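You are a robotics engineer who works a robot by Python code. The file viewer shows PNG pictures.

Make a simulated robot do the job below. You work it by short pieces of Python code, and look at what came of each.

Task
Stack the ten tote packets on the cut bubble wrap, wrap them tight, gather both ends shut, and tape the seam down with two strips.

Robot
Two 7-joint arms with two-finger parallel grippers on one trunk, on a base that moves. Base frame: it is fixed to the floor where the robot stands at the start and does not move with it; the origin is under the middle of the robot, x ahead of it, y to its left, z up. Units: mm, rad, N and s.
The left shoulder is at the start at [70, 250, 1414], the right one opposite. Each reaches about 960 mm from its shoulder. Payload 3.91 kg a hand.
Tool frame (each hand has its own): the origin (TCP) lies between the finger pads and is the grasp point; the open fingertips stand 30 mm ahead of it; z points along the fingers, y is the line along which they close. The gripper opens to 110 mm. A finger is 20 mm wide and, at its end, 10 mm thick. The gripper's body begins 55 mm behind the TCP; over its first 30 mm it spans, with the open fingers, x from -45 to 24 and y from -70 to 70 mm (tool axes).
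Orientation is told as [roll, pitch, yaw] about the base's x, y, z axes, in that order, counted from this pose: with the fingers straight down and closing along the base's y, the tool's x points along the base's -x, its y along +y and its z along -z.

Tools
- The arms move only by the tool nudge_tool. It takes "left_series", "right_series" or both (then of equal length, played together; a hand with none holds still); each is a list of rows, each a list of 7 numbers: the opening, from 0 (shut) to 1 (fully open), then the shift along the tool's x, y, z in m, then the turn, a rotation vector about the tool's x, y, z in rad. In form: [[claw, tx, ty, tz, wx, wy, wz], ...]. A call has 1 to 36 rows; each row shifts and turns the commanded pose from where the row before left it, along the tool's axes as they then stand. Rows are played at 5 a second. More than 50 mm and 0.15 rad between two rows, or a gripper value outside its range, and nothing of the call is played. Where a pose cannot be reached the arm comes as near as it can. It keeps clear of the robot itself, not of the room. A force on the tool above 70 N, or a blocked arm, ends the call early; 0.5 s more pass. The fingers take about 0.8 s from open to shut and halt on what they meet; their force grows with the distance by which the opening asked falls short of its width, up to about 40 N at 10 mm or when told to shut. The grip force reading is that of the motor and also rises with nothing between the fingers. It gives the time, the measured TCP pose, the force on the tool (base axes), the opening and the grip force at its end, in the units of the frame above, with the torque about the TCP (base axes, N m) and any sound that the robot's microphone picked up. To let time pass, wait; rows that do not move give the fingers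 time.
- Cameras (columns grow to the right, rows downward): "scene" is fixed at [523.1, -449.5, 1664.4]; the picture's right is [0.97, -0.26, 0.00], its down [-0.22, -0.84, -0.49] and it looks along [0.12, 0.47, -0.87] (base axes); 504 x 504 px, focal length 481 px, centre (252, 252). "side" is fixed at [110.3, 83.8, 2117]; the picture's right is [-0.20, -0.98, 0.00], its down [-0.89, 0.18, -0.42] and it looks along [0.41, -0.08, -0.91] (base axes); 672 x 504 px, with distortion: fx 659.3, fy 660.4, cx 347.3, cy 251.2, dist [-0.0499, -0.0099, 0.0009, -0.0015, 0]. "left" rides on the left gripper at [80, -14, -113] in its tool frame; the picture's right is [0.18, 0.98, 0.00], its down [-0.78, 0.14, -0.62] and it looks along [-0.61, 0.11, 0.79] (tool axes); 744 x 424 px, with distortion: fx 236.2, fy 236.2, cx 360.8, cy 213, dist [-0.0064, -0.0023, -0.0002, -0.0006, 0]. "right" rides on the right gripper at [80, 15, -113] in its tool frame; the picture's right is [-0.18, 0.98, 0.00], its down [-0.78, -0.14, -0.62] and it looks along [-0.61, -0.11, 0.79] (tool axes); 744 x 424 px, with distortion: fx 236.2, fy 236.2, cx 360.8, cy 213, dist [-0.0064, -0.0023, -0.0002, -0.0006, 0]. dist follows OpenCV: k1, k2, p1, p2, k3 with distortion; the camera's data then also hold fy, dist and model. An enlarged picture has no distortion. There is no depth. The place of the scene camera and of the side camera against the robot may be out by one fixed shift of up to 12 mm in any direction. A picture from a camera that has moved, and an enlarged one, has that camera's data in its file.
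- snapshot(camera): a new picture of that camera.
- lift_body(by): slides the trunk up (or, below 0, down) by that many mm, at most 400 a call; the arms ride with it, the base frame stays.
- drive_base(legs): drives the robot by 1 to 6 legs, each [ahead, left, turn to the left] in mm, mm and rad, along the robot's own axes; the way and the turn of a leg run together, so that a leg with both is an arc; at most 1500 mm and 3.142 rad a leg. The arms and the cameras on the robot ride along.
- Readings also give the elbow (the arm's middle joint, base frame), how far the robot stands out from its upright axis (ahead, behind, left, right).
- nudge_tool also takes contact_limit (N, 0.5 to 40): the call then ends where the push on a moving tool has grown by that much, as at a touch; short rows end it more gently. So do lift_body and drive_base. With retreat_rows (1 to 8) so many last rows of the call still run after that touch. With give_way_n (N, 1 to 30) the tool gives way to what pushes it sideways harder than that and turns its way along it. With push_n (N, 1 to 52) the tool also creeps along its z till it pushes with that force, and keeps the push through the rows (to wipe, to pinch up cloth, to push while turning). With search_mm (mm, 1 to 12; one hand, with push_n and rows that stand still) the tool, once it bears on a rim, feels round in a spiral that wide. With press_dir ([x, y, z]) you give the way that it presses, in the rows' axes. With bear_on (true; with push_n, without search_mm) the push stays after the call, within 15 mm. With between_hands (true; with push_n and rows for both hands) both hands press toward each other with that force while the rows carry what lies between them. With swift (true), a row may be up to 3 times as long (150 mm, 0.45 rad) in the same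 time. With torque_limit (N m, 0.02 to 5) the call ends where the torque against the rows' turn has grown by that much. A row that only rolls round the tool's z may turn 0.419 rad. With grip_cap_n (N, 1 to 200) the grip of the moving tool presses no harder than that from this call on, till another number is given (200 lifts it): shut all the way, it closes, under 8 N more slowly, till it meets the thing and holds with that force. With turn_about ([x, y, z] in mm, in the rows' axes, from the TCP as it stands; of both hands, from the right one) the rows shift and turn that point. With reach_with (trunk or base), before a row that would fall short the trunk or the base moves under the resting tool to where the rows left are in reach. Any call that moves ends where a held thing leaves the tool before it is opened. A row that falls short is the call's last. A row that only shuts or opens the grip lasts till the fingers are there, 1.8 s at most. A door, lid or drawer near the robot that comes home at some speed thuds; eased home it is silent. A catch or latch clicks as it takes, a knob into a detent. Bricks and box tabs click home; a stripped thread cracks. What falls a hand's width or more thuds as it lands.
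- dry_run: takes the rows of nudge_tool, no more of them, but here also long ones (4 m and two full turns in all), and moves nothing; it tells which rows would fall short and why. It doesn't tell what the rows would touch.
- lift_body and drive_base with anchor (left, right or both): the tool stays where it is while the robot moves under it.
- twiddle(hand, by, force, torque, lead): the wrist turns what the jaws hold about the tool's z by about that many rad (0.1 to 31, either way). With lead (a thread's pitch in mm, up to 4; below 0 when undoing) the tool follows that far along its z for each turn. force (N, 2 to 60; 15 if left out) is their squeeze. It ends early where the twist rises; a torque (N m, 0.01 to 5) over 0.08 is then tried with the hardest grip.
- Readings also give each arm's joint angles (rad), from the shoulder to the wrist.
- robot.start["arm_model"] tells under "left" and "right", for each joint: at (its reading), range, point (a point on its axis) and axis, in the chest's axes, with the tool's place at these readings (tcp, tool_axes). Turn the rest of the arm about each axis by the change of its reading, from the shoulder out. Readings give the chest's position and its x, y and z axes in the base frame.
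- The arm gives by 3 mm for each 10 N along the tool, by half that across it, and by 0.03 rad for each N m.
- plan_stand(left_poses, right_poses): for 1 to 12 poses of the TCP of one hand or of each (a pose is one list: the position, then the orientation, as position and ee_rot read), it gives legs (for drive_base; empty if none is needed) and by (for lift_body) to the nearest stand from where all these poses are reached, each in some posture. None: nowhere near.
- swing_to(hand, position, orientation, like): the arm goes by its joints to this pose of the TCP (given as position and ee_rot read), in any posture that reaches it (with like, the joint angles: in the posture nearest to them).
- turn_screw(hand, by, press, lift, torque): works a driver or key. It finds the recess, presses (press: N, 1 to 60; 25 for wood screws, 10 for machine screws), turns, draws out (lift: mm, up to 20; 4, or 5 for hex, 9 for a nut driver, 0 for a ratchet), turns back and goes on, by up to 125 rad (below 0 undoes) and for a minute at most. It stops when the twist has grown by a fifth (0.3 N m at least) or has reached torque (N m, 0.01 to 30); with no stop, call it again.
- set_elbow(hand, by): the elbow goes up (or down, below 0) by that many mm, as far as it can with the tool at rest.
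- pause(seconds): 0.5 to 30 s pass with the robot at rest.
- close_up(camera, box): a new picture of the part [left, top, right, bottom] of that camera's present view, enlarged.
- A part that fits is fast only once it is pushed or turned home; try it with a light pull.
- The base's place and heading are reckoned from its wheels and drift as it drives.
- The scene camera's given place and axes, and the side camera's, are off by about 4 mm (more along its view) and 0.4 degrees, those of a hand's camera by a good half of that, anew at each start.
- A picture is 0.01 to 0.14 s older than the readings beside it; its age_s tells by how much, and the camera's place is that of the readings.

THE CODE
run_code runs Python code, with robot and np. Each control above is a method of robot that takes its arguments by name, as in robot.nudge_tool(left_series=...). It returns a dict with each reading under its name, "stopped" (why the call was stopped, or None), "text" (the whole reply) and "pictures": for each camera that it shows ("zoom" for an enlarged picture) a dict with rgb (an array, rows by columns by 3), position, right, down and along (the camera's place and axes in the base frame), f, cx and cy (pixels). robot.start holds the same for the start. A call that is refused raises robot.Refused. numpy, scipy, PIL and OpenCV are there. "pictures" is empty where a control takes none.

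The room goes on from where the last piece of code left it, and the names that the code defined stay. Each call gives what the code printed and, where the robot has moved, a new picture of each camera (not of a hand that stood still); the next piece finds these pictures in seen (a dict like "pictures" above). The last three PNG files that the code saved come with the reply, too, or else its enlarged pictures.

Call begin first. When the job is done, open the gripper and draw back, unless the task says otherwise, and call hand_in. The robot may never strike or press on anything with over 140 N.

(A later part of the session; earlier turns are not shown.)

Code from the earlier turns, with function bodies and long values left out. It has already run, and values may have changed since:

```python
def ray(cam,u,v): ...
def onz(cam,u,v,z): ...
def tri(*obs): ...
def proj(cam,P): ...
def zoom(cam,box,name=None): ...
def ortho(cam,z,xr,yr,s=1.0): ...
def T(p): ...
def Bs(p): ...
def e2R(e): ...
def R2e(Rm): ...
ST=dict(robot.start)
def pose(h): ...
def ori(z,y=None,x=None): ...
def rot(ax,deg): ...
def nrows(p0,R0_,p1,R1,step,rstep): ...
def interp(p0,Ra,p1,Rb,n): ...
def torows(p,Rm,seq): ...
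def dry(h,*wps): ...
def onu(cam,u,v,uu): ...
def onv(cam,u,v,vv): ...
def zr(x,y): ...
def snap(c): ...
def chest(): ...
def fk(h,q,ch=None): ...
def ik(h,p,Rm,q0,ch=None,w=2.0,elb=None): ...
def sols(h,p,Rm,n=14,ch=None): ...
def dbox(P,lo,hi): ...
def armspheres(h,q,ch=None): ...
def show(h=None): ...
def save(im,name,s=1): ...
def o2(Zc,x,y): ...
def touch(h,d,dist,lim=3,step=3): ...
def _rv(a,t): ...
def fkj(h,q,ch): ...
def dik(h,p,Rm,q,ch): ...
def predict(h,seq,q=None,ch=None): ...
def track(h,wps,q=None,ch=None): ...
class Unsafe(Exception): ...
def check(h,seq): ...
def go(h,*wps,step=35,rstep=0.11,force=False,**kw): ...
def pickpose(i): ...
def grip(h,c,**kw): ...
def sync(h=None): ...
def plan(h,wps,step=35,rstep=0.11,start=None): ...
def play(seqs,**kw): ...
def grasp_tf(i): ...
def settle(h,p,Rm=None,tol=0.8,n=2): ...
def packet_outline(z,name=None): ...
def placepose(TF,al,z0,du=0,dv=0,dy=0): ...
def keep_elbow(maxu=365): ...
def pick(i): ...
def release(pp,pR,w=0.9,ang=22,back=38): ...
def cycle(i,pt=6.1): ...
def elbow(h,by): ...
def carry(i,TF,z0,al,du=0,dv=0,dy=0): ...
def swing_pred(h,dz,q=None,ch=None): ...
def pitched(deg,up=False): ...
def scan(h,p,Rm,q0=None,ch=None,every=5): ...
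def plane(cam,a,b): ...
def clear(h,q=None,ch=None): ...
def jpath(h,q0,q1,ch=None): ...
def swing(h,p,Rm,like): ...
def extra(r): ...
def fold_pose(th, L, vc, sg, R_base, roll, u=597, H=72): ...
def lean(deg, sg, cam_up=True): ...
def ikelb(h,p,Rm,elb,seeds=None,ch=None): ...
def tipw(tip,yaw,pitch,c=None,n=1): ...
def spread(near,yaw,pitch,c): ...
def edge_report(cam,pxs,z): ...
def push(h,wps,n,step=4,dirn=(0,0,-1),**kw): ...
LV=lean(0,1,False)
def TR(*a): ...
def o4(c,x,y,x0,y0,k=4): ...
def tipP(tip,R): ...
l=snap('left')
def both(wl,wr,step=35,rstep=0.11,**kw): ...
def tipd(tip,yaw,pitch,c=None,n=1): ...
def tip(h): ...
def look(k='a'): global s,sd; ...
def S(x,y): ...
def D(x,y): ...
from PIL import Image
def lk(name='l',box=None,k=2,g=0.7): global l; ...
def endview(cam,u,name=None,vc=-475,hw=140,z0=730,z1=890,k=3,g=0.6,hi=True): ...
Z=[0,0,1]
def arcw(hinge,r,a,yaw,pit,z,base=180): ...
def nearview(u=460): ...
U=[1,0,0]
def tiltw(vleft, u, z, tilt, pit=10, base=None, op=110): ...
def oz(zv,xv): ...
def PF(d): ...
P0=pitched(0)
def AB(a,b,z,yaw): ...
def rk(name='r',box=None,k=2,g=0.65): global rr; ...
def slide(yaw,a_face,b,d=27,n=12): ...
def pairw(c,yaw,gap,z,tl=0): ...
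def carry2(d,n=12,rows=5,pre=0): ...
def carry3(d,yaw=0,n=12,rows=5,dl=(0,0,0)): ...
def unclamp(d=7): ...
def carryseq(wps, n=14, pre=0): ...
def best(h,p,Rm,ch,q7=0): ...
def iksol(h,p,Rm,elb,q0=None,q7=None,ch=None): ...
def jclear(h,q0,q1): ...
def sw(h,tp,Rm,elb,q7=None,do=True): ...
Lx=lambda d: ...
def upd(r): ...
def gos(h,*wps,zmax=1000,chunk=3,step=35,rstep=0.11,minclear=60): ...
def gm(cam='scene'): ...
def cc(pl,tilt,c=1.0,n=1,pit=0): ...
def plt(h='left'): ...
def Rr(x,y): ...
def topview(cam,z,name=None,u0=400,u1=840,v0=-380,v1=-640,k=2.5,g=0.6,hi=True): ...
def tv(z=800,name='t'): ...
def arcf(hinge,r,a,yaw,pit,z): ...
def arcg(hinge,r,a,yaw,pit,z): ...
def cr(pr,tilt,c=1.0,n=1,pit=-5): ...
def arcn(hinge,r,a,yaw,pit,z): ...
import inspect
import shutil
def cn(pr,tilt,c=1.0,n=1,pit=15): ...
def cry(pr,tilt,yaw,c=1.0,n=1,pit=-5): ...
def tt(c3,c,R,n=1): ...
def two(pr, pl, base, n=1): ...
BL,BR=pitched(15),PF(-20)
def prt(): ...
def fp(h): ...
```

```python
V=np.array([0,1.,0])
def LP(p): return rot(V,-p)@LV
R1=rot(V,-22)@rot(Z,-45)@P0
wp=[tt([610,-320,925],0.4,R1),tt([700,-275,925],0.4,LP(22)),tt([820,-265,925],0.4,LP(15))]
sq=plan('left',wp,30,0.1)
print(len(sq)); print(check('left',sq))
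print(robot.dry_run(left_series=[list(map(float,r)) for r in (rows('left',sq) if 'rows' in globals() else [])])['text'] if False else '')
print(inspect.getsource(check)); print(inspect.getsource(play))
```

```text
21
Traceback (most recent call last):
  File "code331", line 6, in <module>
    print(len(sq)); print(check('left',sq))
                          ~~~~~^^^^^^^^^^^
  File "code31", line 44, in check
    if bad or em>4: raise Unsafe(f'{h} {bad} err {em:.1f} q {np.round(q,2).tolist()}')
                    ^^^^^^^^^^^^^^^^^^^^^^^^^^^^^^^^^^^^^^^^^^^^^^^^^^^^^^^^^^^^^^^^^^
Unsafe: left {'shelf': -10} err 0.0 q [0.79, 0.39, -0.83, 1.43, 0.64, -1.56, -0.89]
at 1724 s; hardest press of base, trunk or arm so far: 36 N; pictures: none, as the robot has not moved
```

```python
print(chest()[0] if isinstance(chest(),tuple) else chest(), ST['robot x, y, heading'], ST['stands out'], ST['trunk travel left (down, up)'])
for tp,Rm in [([700,-275,925],LP(22)),([820,-265,925],LP(15)),([872,-265,866],LP(15)),([870,-207,866],LP(15)),([872,-265,866],LP(30))]:
    for e in ([400,-250,1000],[450,-180,1000]):
        q,er=iksol('left',tipP(tp,Rm),Rm,np.array(e,float));print(tp,np.round(q,2),round(er,1),np.round(fkj('left',q,chest())[2][3]),clear('left',q))
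```

```text
[ 127.2 -428.5 1335.3] [289.6, -339.6, 0.416] [651.0, 290.0, 326.0, 437.0] [-770.0, 170.0]
[700, -275, 925] [ 0.3  0.3 -0.5  1.9  0.2 -1.7 -1. ] 0.1 [339. -85. 975.] {'shelf': 110}
[700, -275, 925] [ 0.4  0.3 -0.5  1.9  0.2 -1.7 -1. ] 0.1 [346. -70. 982.] {'shelf': 98}
[820, -265, 925] [ 0.6  0.1 -0.4  1.4  0.2 -1.7 -1.2] 0.5 [ 435. -141. 1018.] {'shelf': 95, 'wall': 73}
[820, -265, 925] [ 0.6  0.1 -0.4  1.4  0.3 -1.7 -1.2] 0.0 [ 437. -133. 1021.] {'shelf': 87, 'wall': 73}
[872, -265, 866] [ 0.7 -0.1 -0.2  1.1  0.  -1.5 -1.4] 0.0 [ 453. -204. 1031.] {'wall': 21}
[872, -265, 866] [ 0.7  0.  -0.3  1.1  0.2 -1.5 -1.3] 0.1 [ 459. -171. 1035.] {'shelf': 116, 'wall': 21}
[870, -207, 866] [ 0.6  0.1 -0.2  1.1  0.1 -1.5 -1.4] 0.1 [ 449. -160. 1027.] {'shelf': 109, 'wall': 23}
[870, -207, 866] [ 0.6  0.1 -0.1  1.1  0.1 -1.5 -1.4] 0.0 [ 449. -165. 1027.] {'shelf': 113, 'wall': 23}
[872, -265, 866] [ 0.5 -0.  -0.2  1.3 -0.  -1.3 -1.4] 0.1 [ 403. -199.  994.] {'wall': 51}
[872, -265, 866] [ 0.6  0.1 -0.4  1.3  0.1 -1.3 -1.2] 0.1 [ 417. -139. 1006.] {'shelf': 101, 'wall': 51}
at 1724 s; hardest press of base, trunk or arm so far: 36 N; pictures: none, as the robot has not moved
```

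```python
go('left',tt([600,-330,915],0.4,pitched(25)));show('left')
sw('left',[720,-265,925],LP(22),[340,-130,975],q7=-1.0)
show('left')
gos('left',tt([815,-265,925],0.4,LP(18)),zmax=1000)
show('left');lk();zoom('scene',[260,90,400,230],'z.png')
```

```text
left p [ 586.3 -329.6  941.4] z [0.42, 0.0, -0.91] y [0.0, 1.0, 0.0] w 44.6 g 0.1 F [-0.8  1.   0.3] elb [ 254.7 -117.4  943.4] q [0.1, 0.18, -0.6, 2.13, -0.05, -1.76, 0.61] {}
  sw [0.32, 0.15, -0.36, 1.85, 0.12, -1.73, -1.18] err 0.0 elb [ 335.5 -126.   965.4] {} tip range [ 596.1 -330.5  915.4] [ 720. -265.  925.]
left p [ 710.1 -264.3  952.1] z [0.37, -0.01, -0.93] y [0.93, -0.0, 0.37] w 44.6 g 0.0 F [-0.1  0.1  0. ] elb [ 338.3 -115.7  966.1] q [0.32, 0.18, -0.38, 1.86, 0.15, -1.73, -1.15] {}
left p [ 803.4 -265.9  957.2] z [0.31, 0.0, -0.95] y [0.95, 0.0, 0.31] w 44.6 g 0.0 F [ 0.2 -0.4  0.1] elb [ 420.7 -140.  1004.4] q [0.55, 0.12, -0.37, 1.52, 0.19, -1.7, -1.2] {'shelf': 100, 'wall': 88}
at 1728 s; hardest press of base, trunk or arm so far: 36 N; pictures: scene, left, side, l.png, z.png
```

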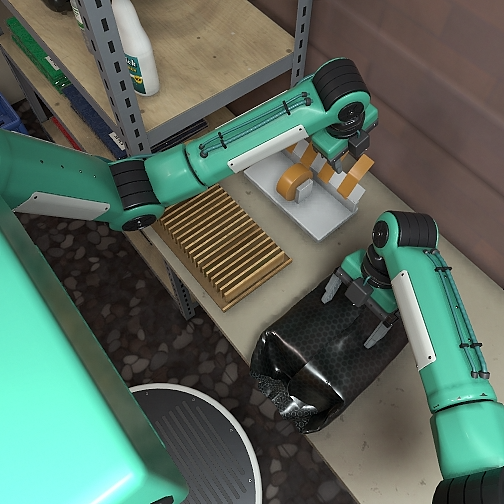

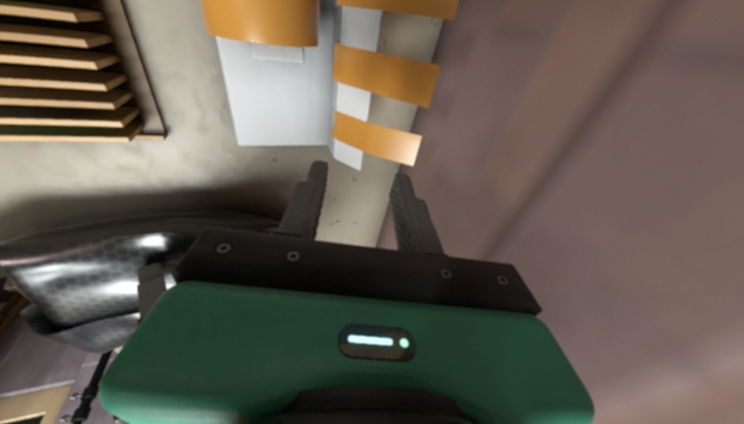

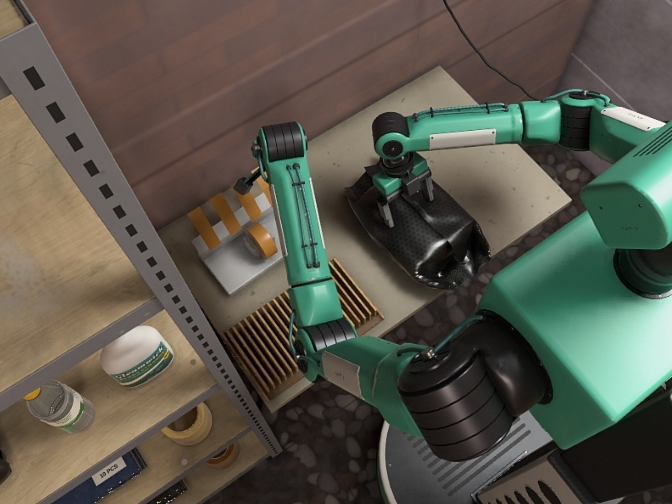

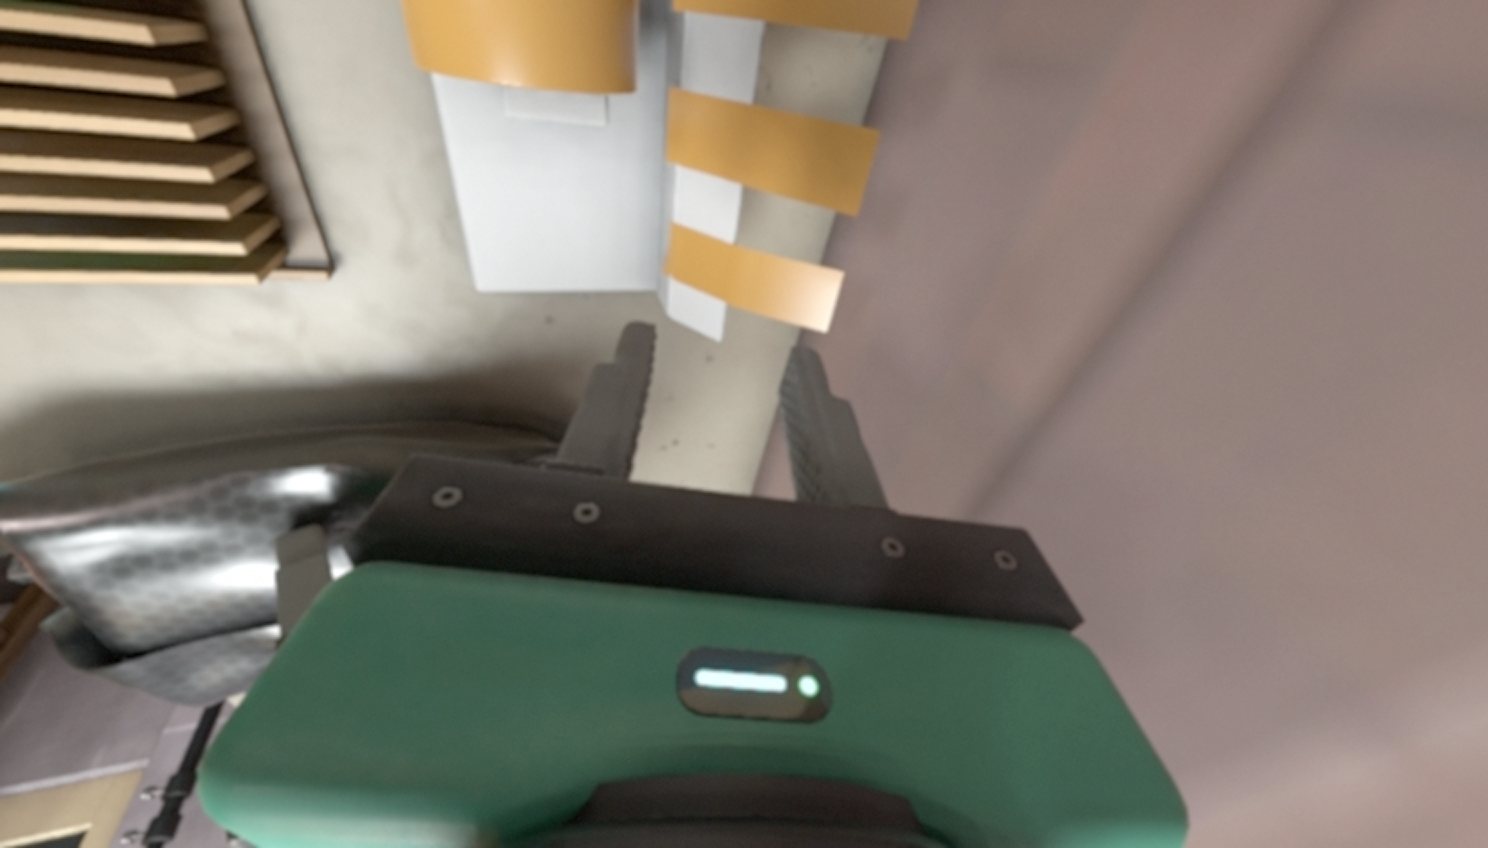

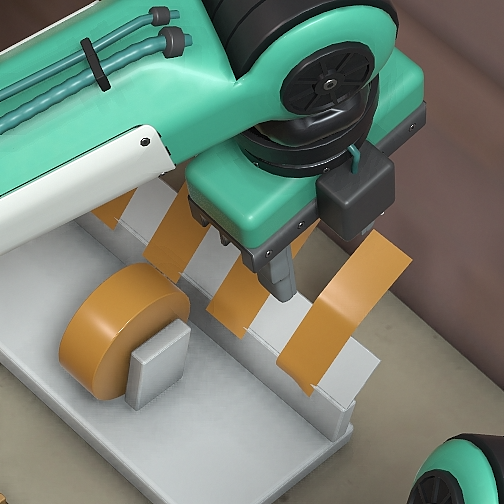

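```python
s=snap('scene')
def Ll(x_,y_): return (l,(x_+0.5)/2-0.5,(y_+0.5)/2-0.5)
def SZ(x_,y_,box=(260,90,400,230)): k=504/(box[2]-box[0]);return (s,box[0]+(x_+0.5)/k-0.5,box[1]+(y_+0.5)/k-0.5)
for a,b in [((843,271),(374,229)),((828,332),(412,260)),((672,224),(275,361)),((666,270),(311,395)),((734,243),(316,304)),((725,302),(352,337))]:
    print(TR(Ll(*a),SZ(*b)))
```

```text
(array([ 890.2, -250.1,  882.2]), array([7., 7.]))
(array([ 891.8, -280.2,  882.7]), array([5.8, 5.8]))
(array([ 821.1, -254.1,  823.6]), array([3.9, 3.9]))
(array([ 824.5, -281.6,  814.5]), array([5.3, 5.3]))
(array([ 846.6, -252.5,  852.8]), array([6.7, 6.7]))
(array([ 848.2, -282.4,  850.4]), array([6., 6.]))
at 1728 s; hardest press of base, trunk or arm so far: 36 N; pictures: none, as the robot has not moved
```

```python
l1=l
gos('left',tt([872,-265,908],0.4,LP(16)),zmax=1020)
show('left');lk()
```

```text
left p [ 863.2 -264.6  938. ] z [0.27, 0.0, -0.96] y [0.96, 0.0, 0.27] w 44.6 g 0.0 F [0.2 0.5 0.3] elb [ 462.1 -152.  1039.1] q [0.69, 0.08, -0.37, 1.23, 0.21, -1.59, -1.25] {'shelf': 100, 'wall': 25}
at 1729 s; hardest press of base, trunk or arm so far: 36 N; pictures: scene, left, side, l.png
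```

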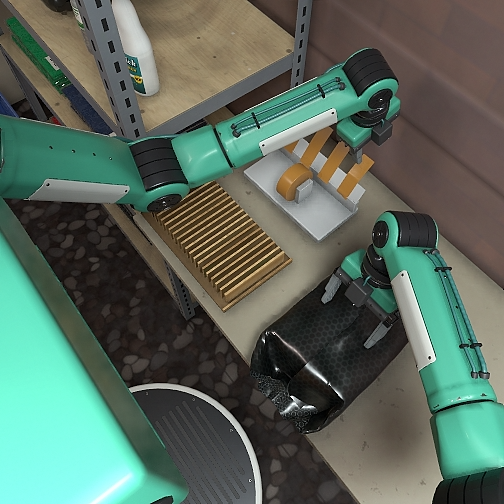

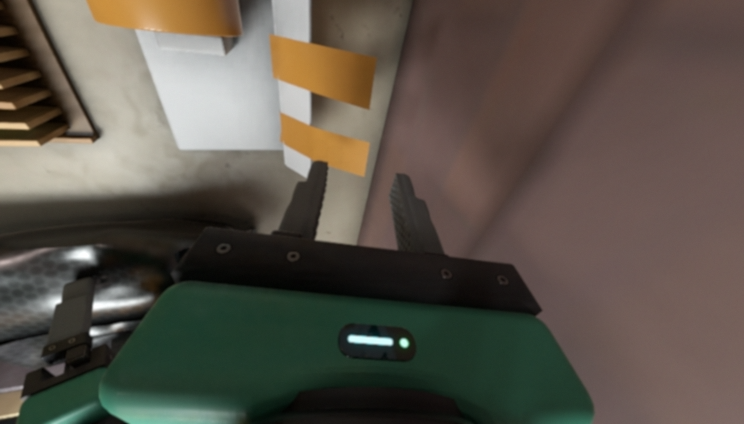

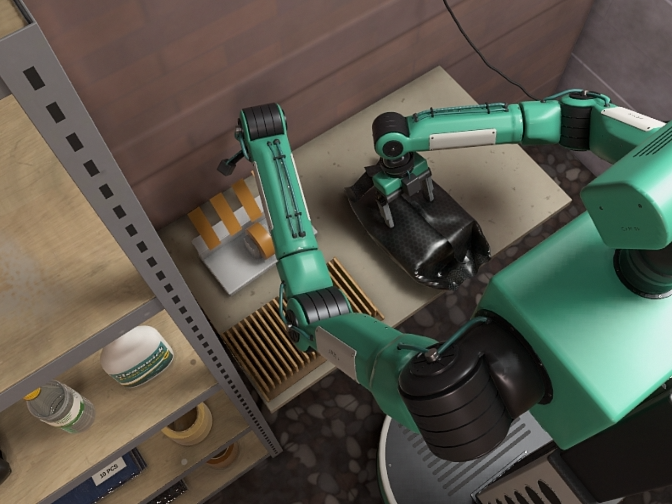

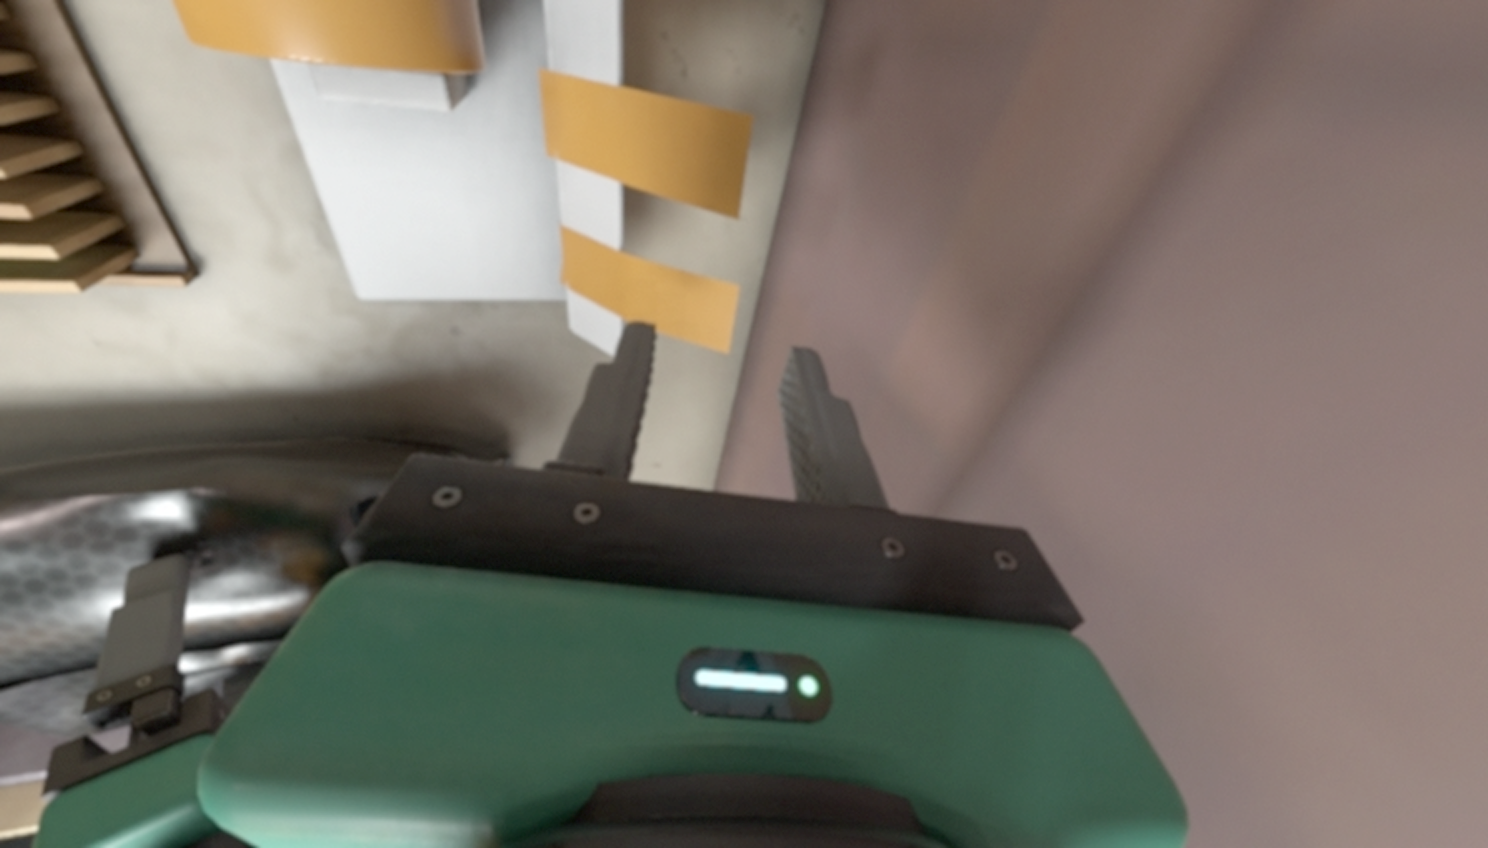

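```python
def L1(x_,y_): return (l1,(x_+0.5)/2-0.5,(y_+0.5)/2-0.5)
for n,a,b in [('1 top L',(843,271),(739,285)),('1 top R',(828,332),(730,353)),('1 bot L',(672,224),(562,227)),('1 bot R',(666,270),(563,282)),('1 edge L',(734,243),(621,250)),
  ('2 top L',(879,130),(753,116)),('2 top R',(857,215),(738,218)),('2 bot L',(670,88),(540,69)),('2 bot R',(668,160),(548,156)),('2 edge L',(752,102),(621,85))]:
    print(n,TR(L1(*a),Ll(*b)))
```

```text
1 top L (array([ 884.9, -250.1,  877.8]), array([0.3, 0.3]))
1 top R (array([ 886.6, -279.5,  879.8]), array([0.2, 0.2]))
1 bot L (array([ 821.5, -256.3,  808.9]), array([0.1, 0.1]))
1 bot R (array([ 821.3, -281.8,  808.7]), array([0.8, 0.8]))
1 edge L (array([ 844.1, -253. ,  842.1]), array([0.2, 0.2]))
2 top L (array([ 875.9, -194.9,  882.8]), array([0.4, 0.4]))
2 top R (array([ 876. , -223.8,  886.6]), array([0.1, 0.1]))
2 bot L (array([ 814.6, -198.9,  804.5]), array([0.1, 0.1]))
2 bot R (array([ 816.4, -227.8,  807.1]), array([0.6, 0.6]))
2 edge L (array([ 841.6, -196.5,  838.1]), array([0.4, 0.4]))
at 1729 s; hardest press of base, trunk or arm so far: 36 N; pictures: none, as the robot has not moved
```

```python
RP=LP(16)
def fart(u_,v_,z_,w,n=2,R=None):
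    R=RP if R is None else R
    return (np.array([u_,v_,z_])-w/2*R[:,1]-30*R[:,2],R,w/110,n)
go('left',fart(894,-265,895,44),fart(894,-265,864,44),step=10)
lk();shutil.copy('l.png','l1.png')
go('left',fart(889,-265,864,40),fart(880,-265,871.5,32),step=5)
lk();shutil.copy('l.png','l2.png')
go('left',fart(867,-265,878,20),step=5)
show('left');lk()
```

```text
left p [ 849.9 -264.3  903. ] z [0.27, 0.0, -0.96] y [0.96, 0.0, 0.27] w 20.5 g 0.1 F [-0.1 -0.2 -0.7] elb [ 444.  -148.1 1026.9] q [0.63, 0.09, -0.38, 1.23, 0.2, -1.53, -1.24] {'shelf': 101, 'wall': 39}
at 1734 s; hardest press of base, trunk or arm so far: 36 N; pictures: scene, left, side, l1.png, l2.png, l.png
```

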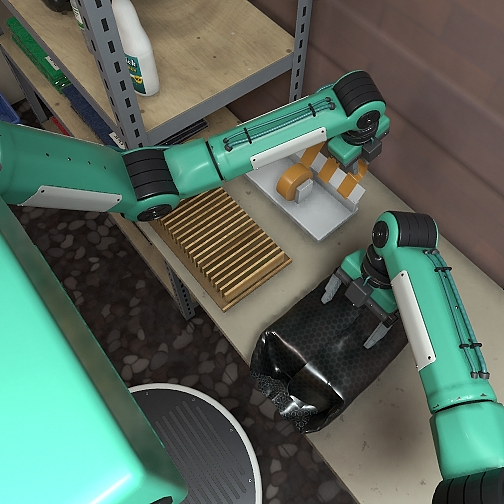

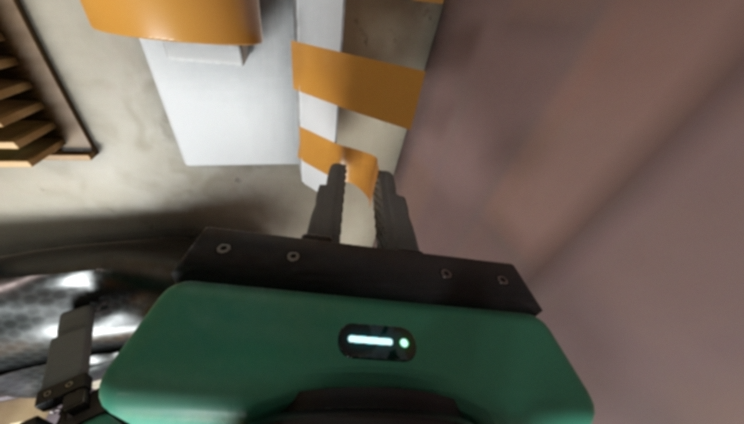

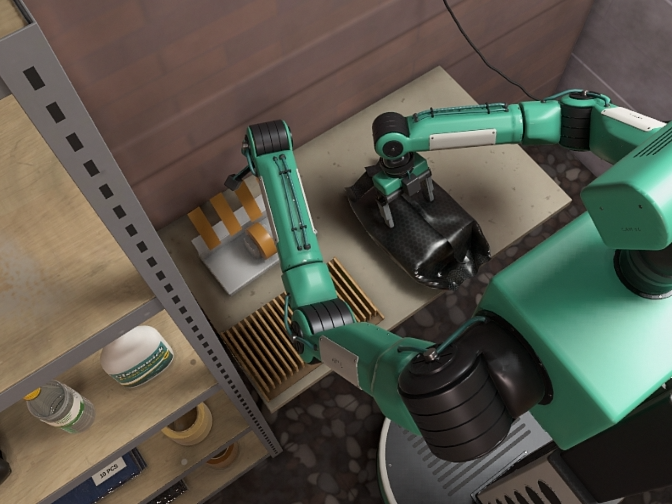

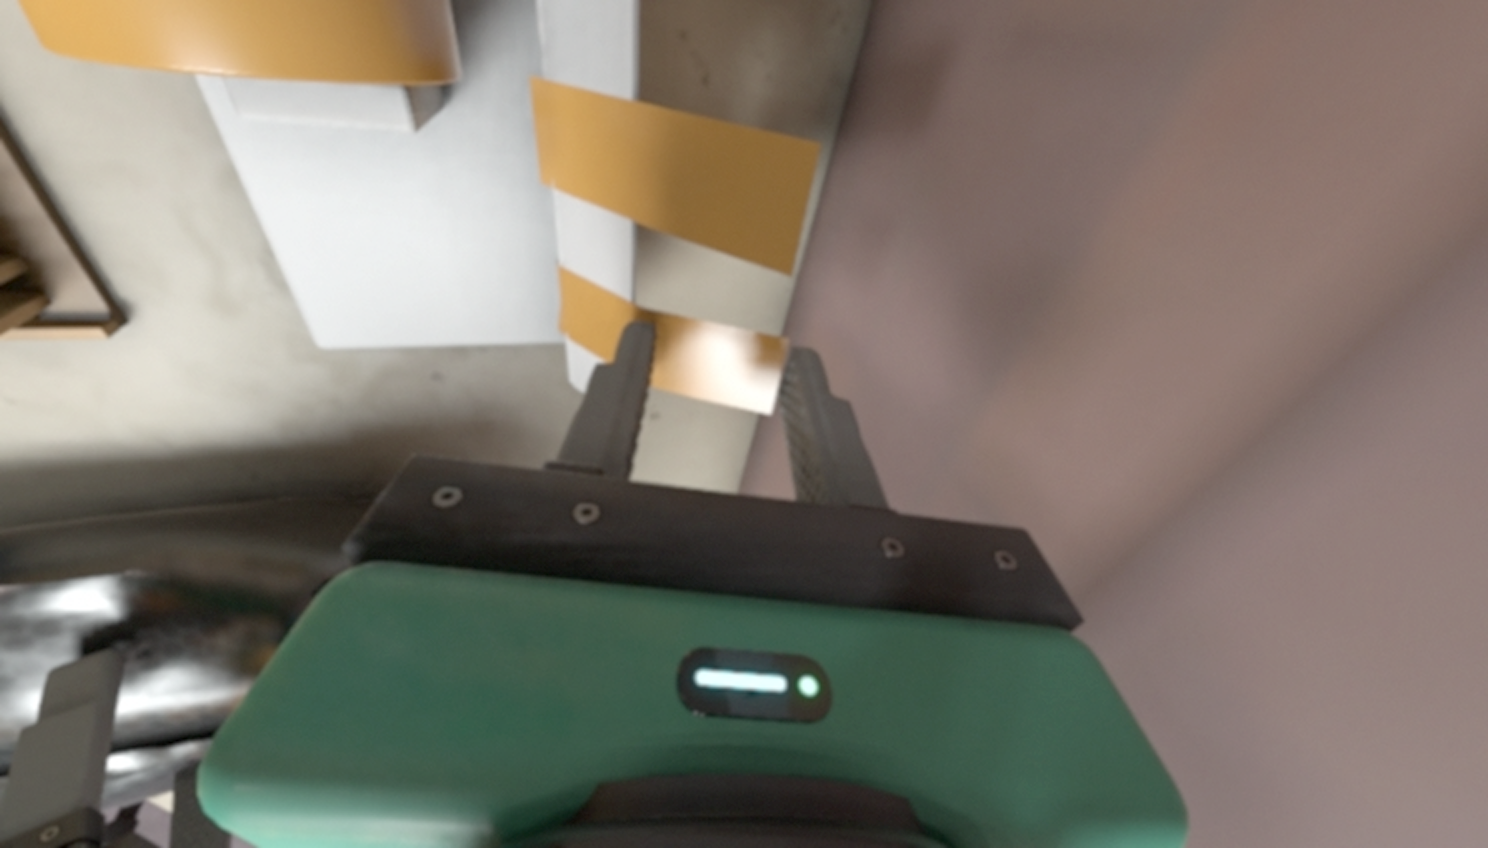

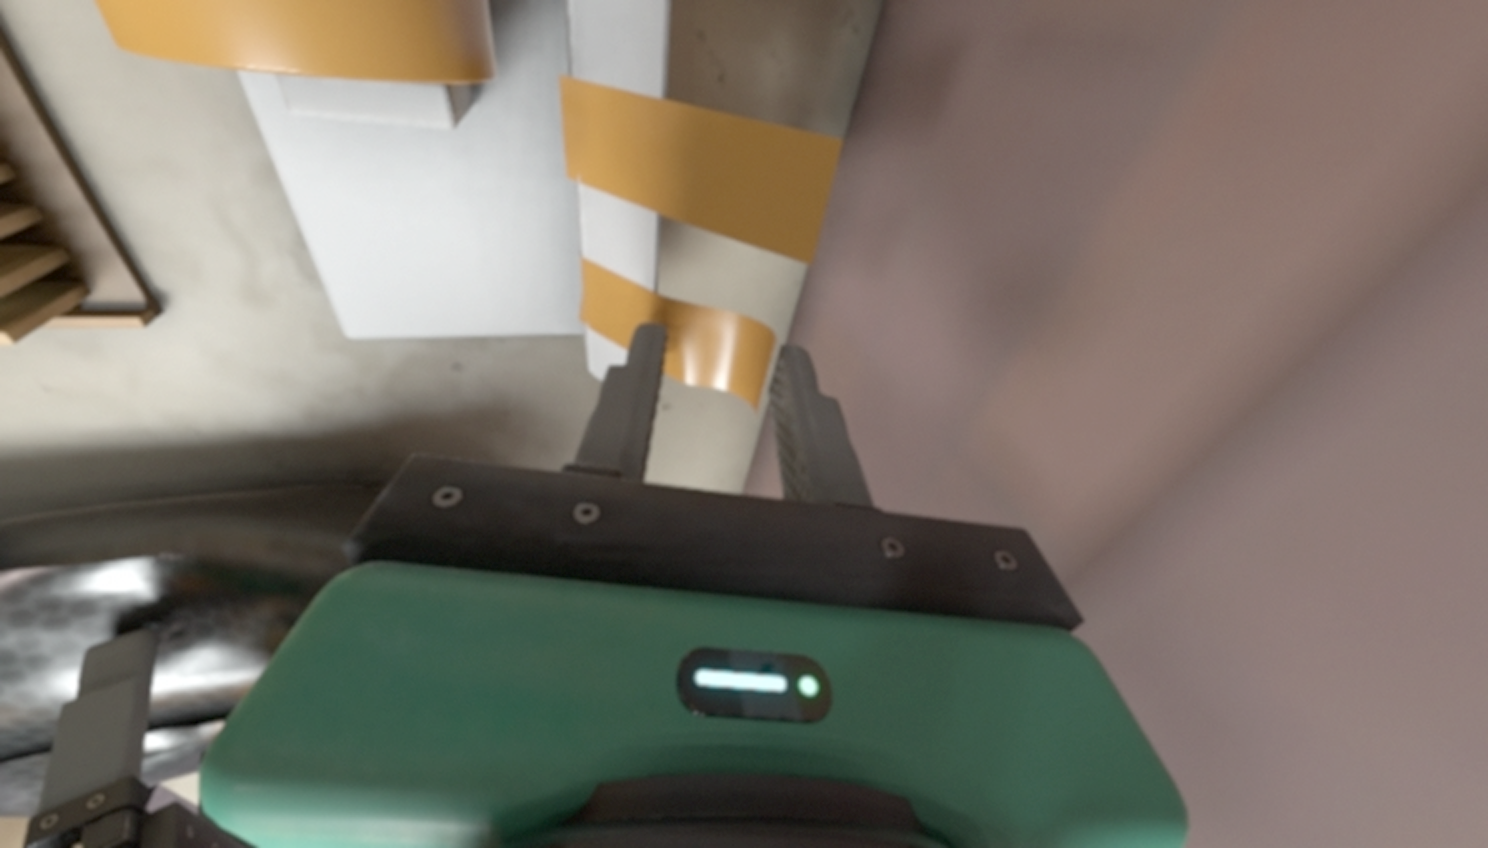

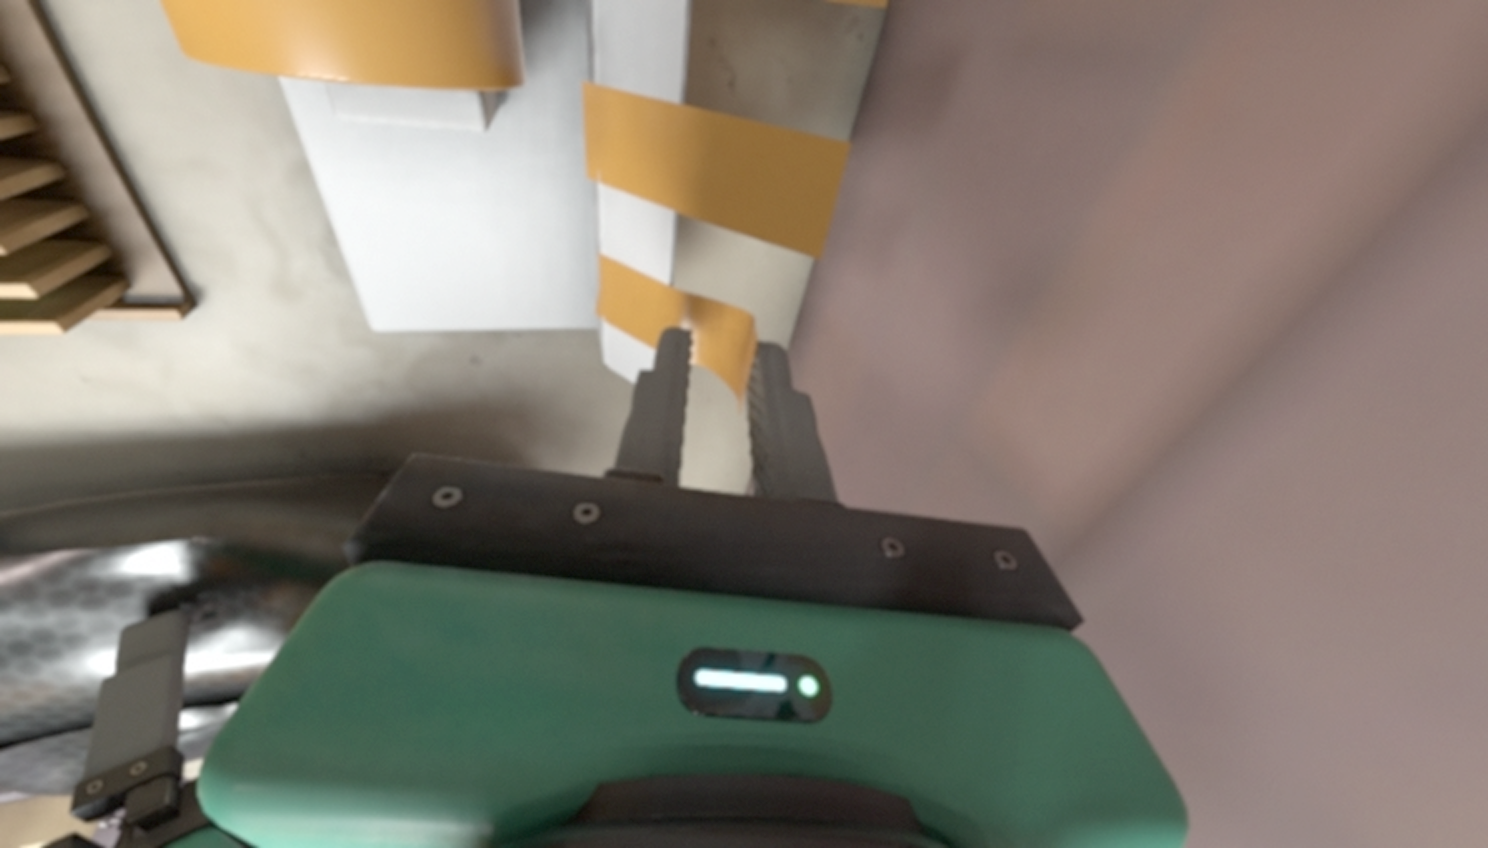

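```python
go('left',fart(860,-265,878,10),fart(856,-265,878,0,3),step=5)
grip('left',0.0);show('left')
z=robot.close_up(camera='left',box=[270,90,450,250])['pictures']['zoom']['rgb'];Image.fromarray(z).resize((1000,int(1000*z.shape[0]/z.shape[1]))).save('z1.png')
zoom('scene',[310,130,400,220],'z.png')
```

```text
left p [ 846.5 -263.4  907.7] z [0.28, -0.01, -0.96] y [0.96, -0.0, 0.28] w 1.5 g 39.6 F [ 0.6 -0.3 -0.1] elb [ 444.3 -153.1 1027.8] q [0.62, 0.08, -0.36, 1.25, 0.19, -1.54, -1.26] {'shelf': 104, 'wall': 42}
at 1736 s; hardest press of base, trunk or arm so far: 36 N; pictures: scene, left, side, z1.png, z.png
```

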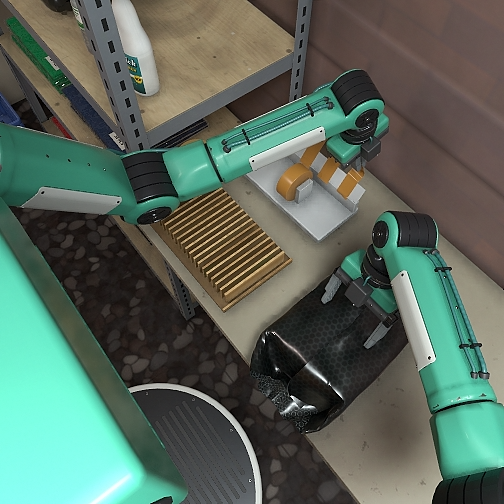

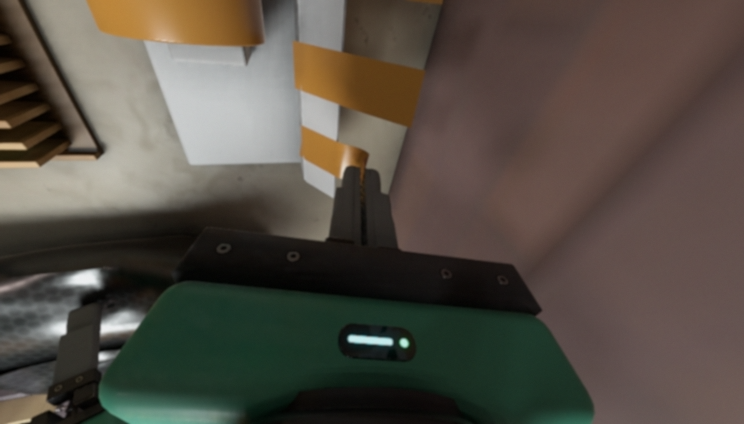

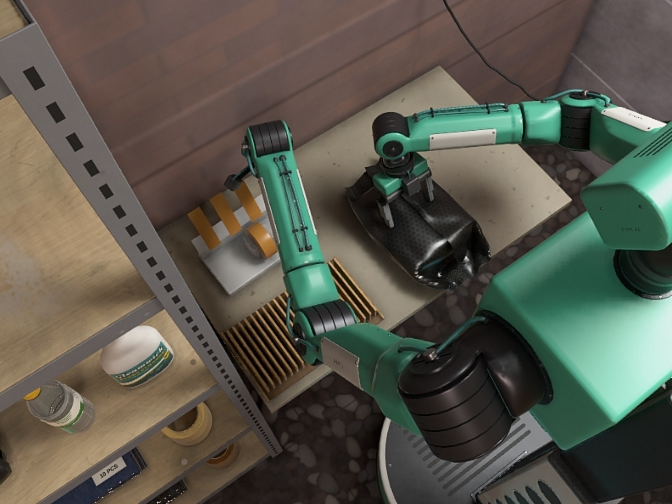

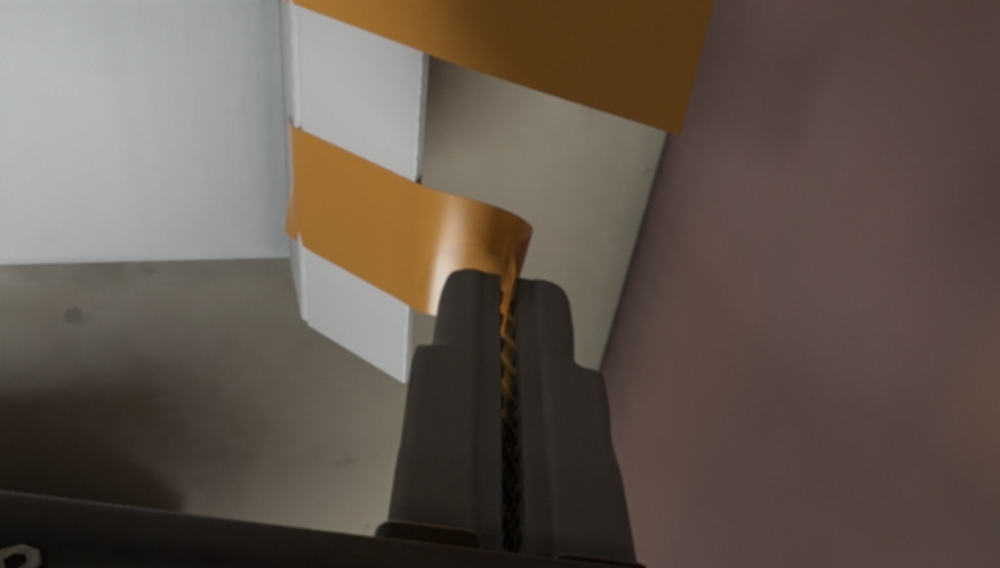

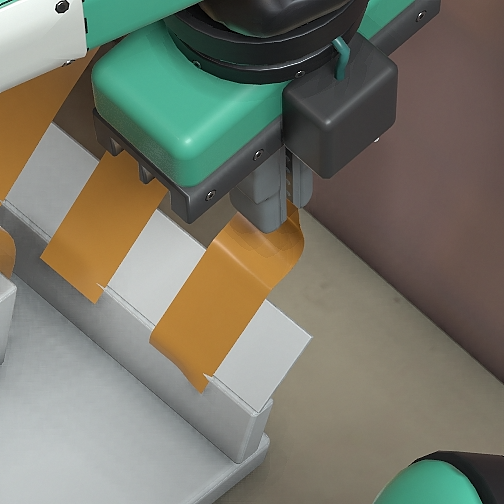

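```python
for u_,z_ in [(842,881),(828,884),(815,886),(802,888)]:
    r=go('left',fart(u_,-265,z_,0,1),step=4,contact_limit=7)
    print(u_,np.round(ST['left_force'],1),ST['left_width'])
    if r['stopped']:break
z=robot.close_up(camera='left',box=[270,60,490,250])['pictures']['zoom']['rgb'];Image.fromarray(z).resize((1000,int(1000*z.shape[0]/z.shape[1]))).save('z1.png')
zoom('scene',[290,130,400,240],'z.png')
```

```text
842 [ 0.6 -1.1  0. ] 1.5
828 [ 0.3  0.5 -1. ] 1.5
815 [ 0.3 -0.6 -0.4] 1.5
802 [-0.4 -0.6  0.2] 1.5
at 1741 s; hardest press of base, trunk or arm so far: 36 N; pictures: scene, left, side, z1.png, z.png
```

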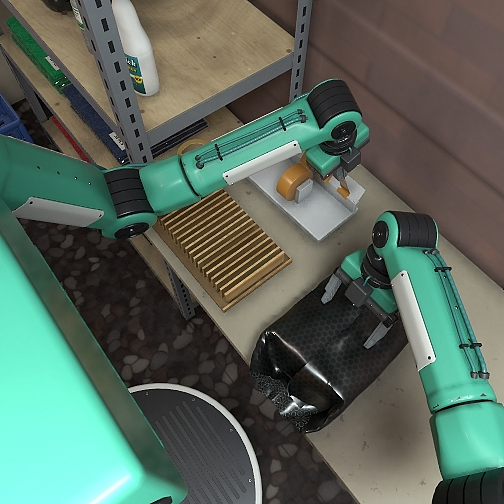

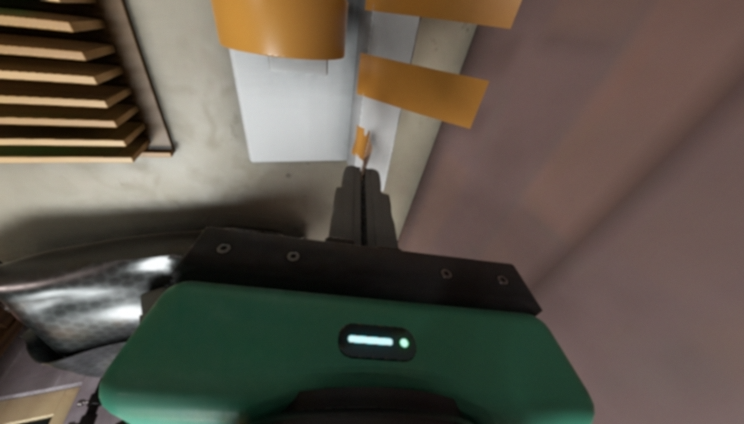

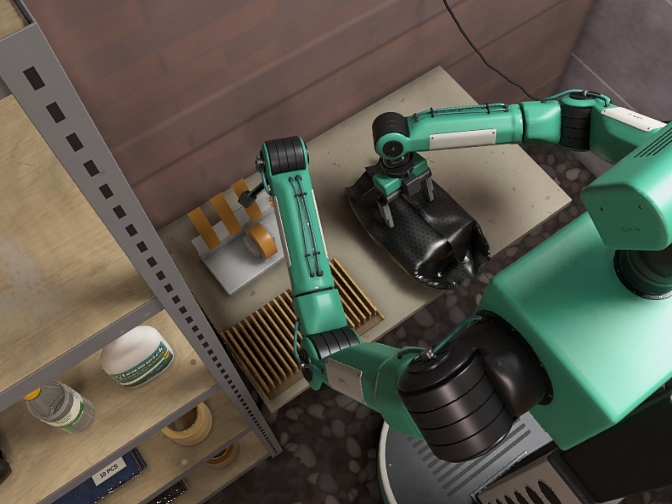

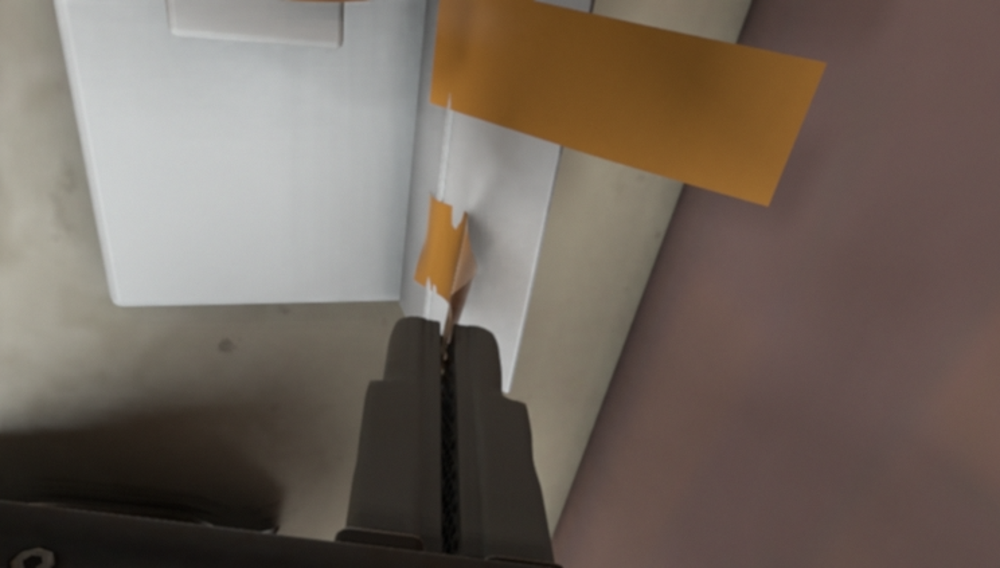

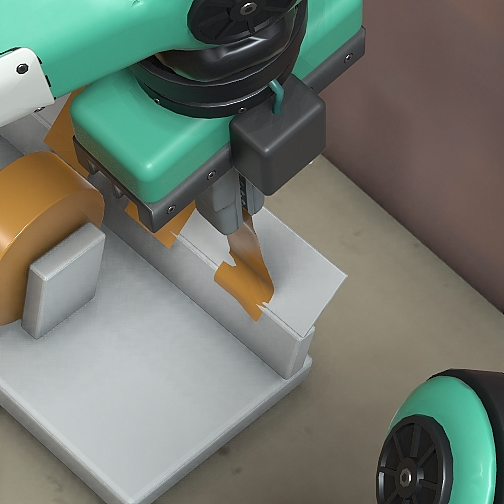

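```python
for u_,z_ in [(790,893),(780,902),(775,925)]:
    r=go('left',fart(u_,-265,z_,0,1),step=4,contact_limit=7)
    print(u_,np.round(ST['left_force'],1),ST['left_width'])
    if r['stopped']:break
z=robot.close_up(camera='left',box=[270,60,490,250])['pictures']['zoom']['rgb'];Image.fromarray(z).resize((1000,int(1000*z.shape[0]/z.shape[1]))).save('z1.png')
zoom('scene',[290,130,400,240],'z.png')
```

```text
790 [ 0.4  1.  -2. ] 1.5
780 [-0.2  0.4 -0.4] 1.5
775 [-0.1  0.  -0.1] 1.5
at 1746 s; hardest press of base, trunk or arm so far: 36 N; pictures: scene, left, side, z1.png, z.png
```

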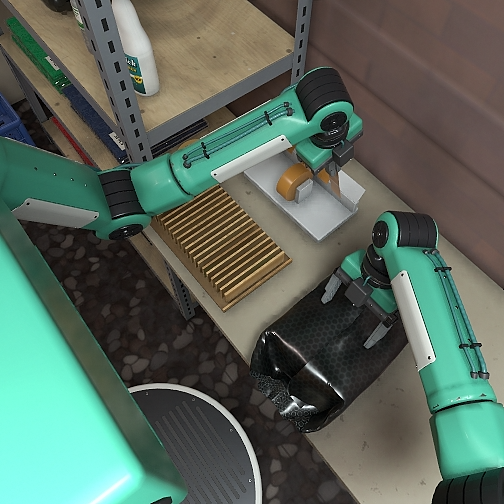

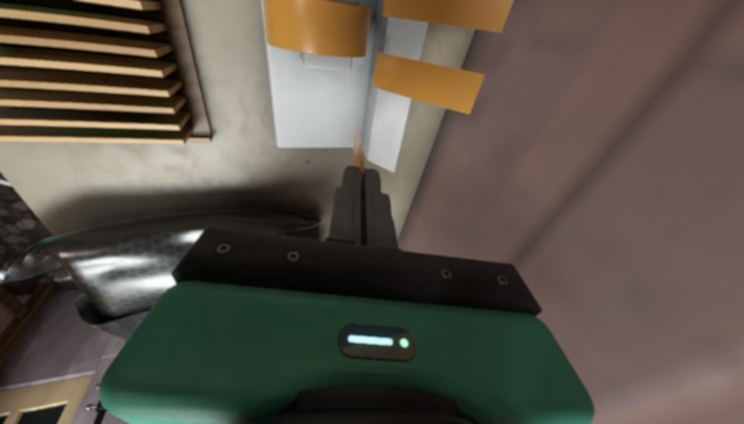

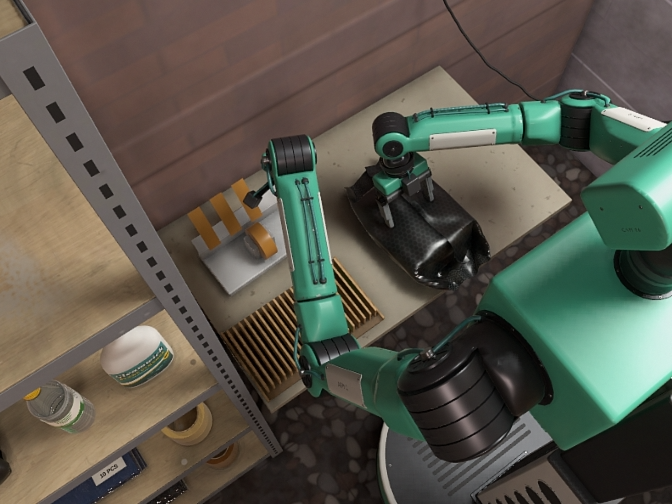

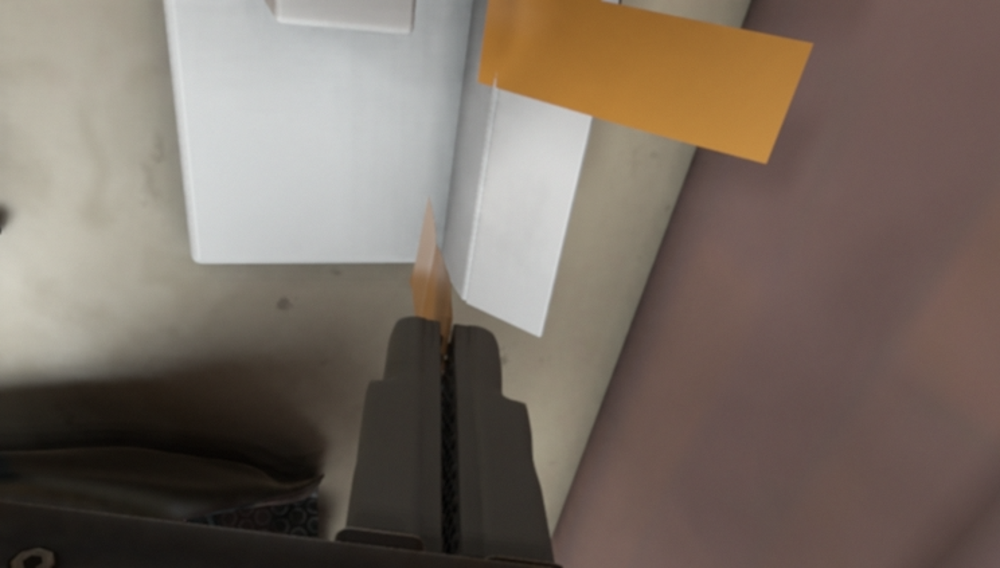

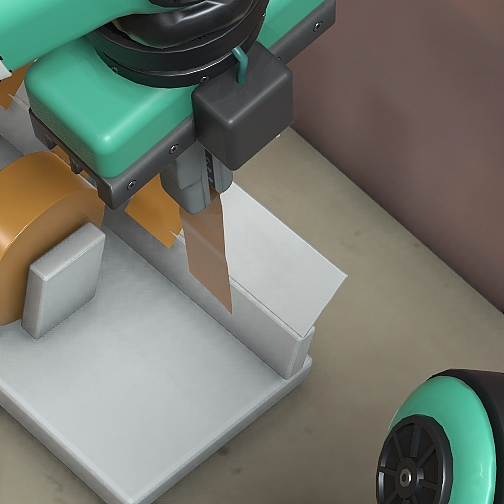

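```python
def RLn(tilt,pit=0): return rot(U,-tilt)@pitched(pit)
go('left',fart(745,-275,945,0,1))
sw('left',[575,-335,955],RLn(35,8),[240,-150,945],q7=0.4)
show('left');show('right');look('a');lk()
```

```text
sw [0.05, 0.08, -0.14, 2.15, 0.69, -1.83, 0.5] err 0.0 elb [ 236.1 -148.7  937.3] {'shelf': 113} tip range [ 575.  -335.   936.8] [ 743.5 -275.3  955. ]
left p [ 571.7 -317.9  979. ] z [0.14, -0.57, -0.81] y [-0.0, 0.82, -0.57] w 1.5 g 40.3 F [ 0.3 -0.3  0.5] elb [ 291.2   30.4 1004.4] q [0.23, 0.57, -0.54, 2.15, 0.96, -1.43, 0.88] {'shelf': 75}
right p [ 630.4 -487.   866.7] z [-0.34, -0.05, -0.94] y [0.0, -1.0, 0.05] w 98.2 g 0.1 F [-0.4  0.6  0.9] elb [ 486.  -784.  1086.1] q [0.85, 0.31, -1.27, 1.42, 1.17, -1.73, -2.1] {}
at 1753 s; hardest press of base, trunk or arm so far: 36 N; pictures: scene, left, side, a.png, l.png
```

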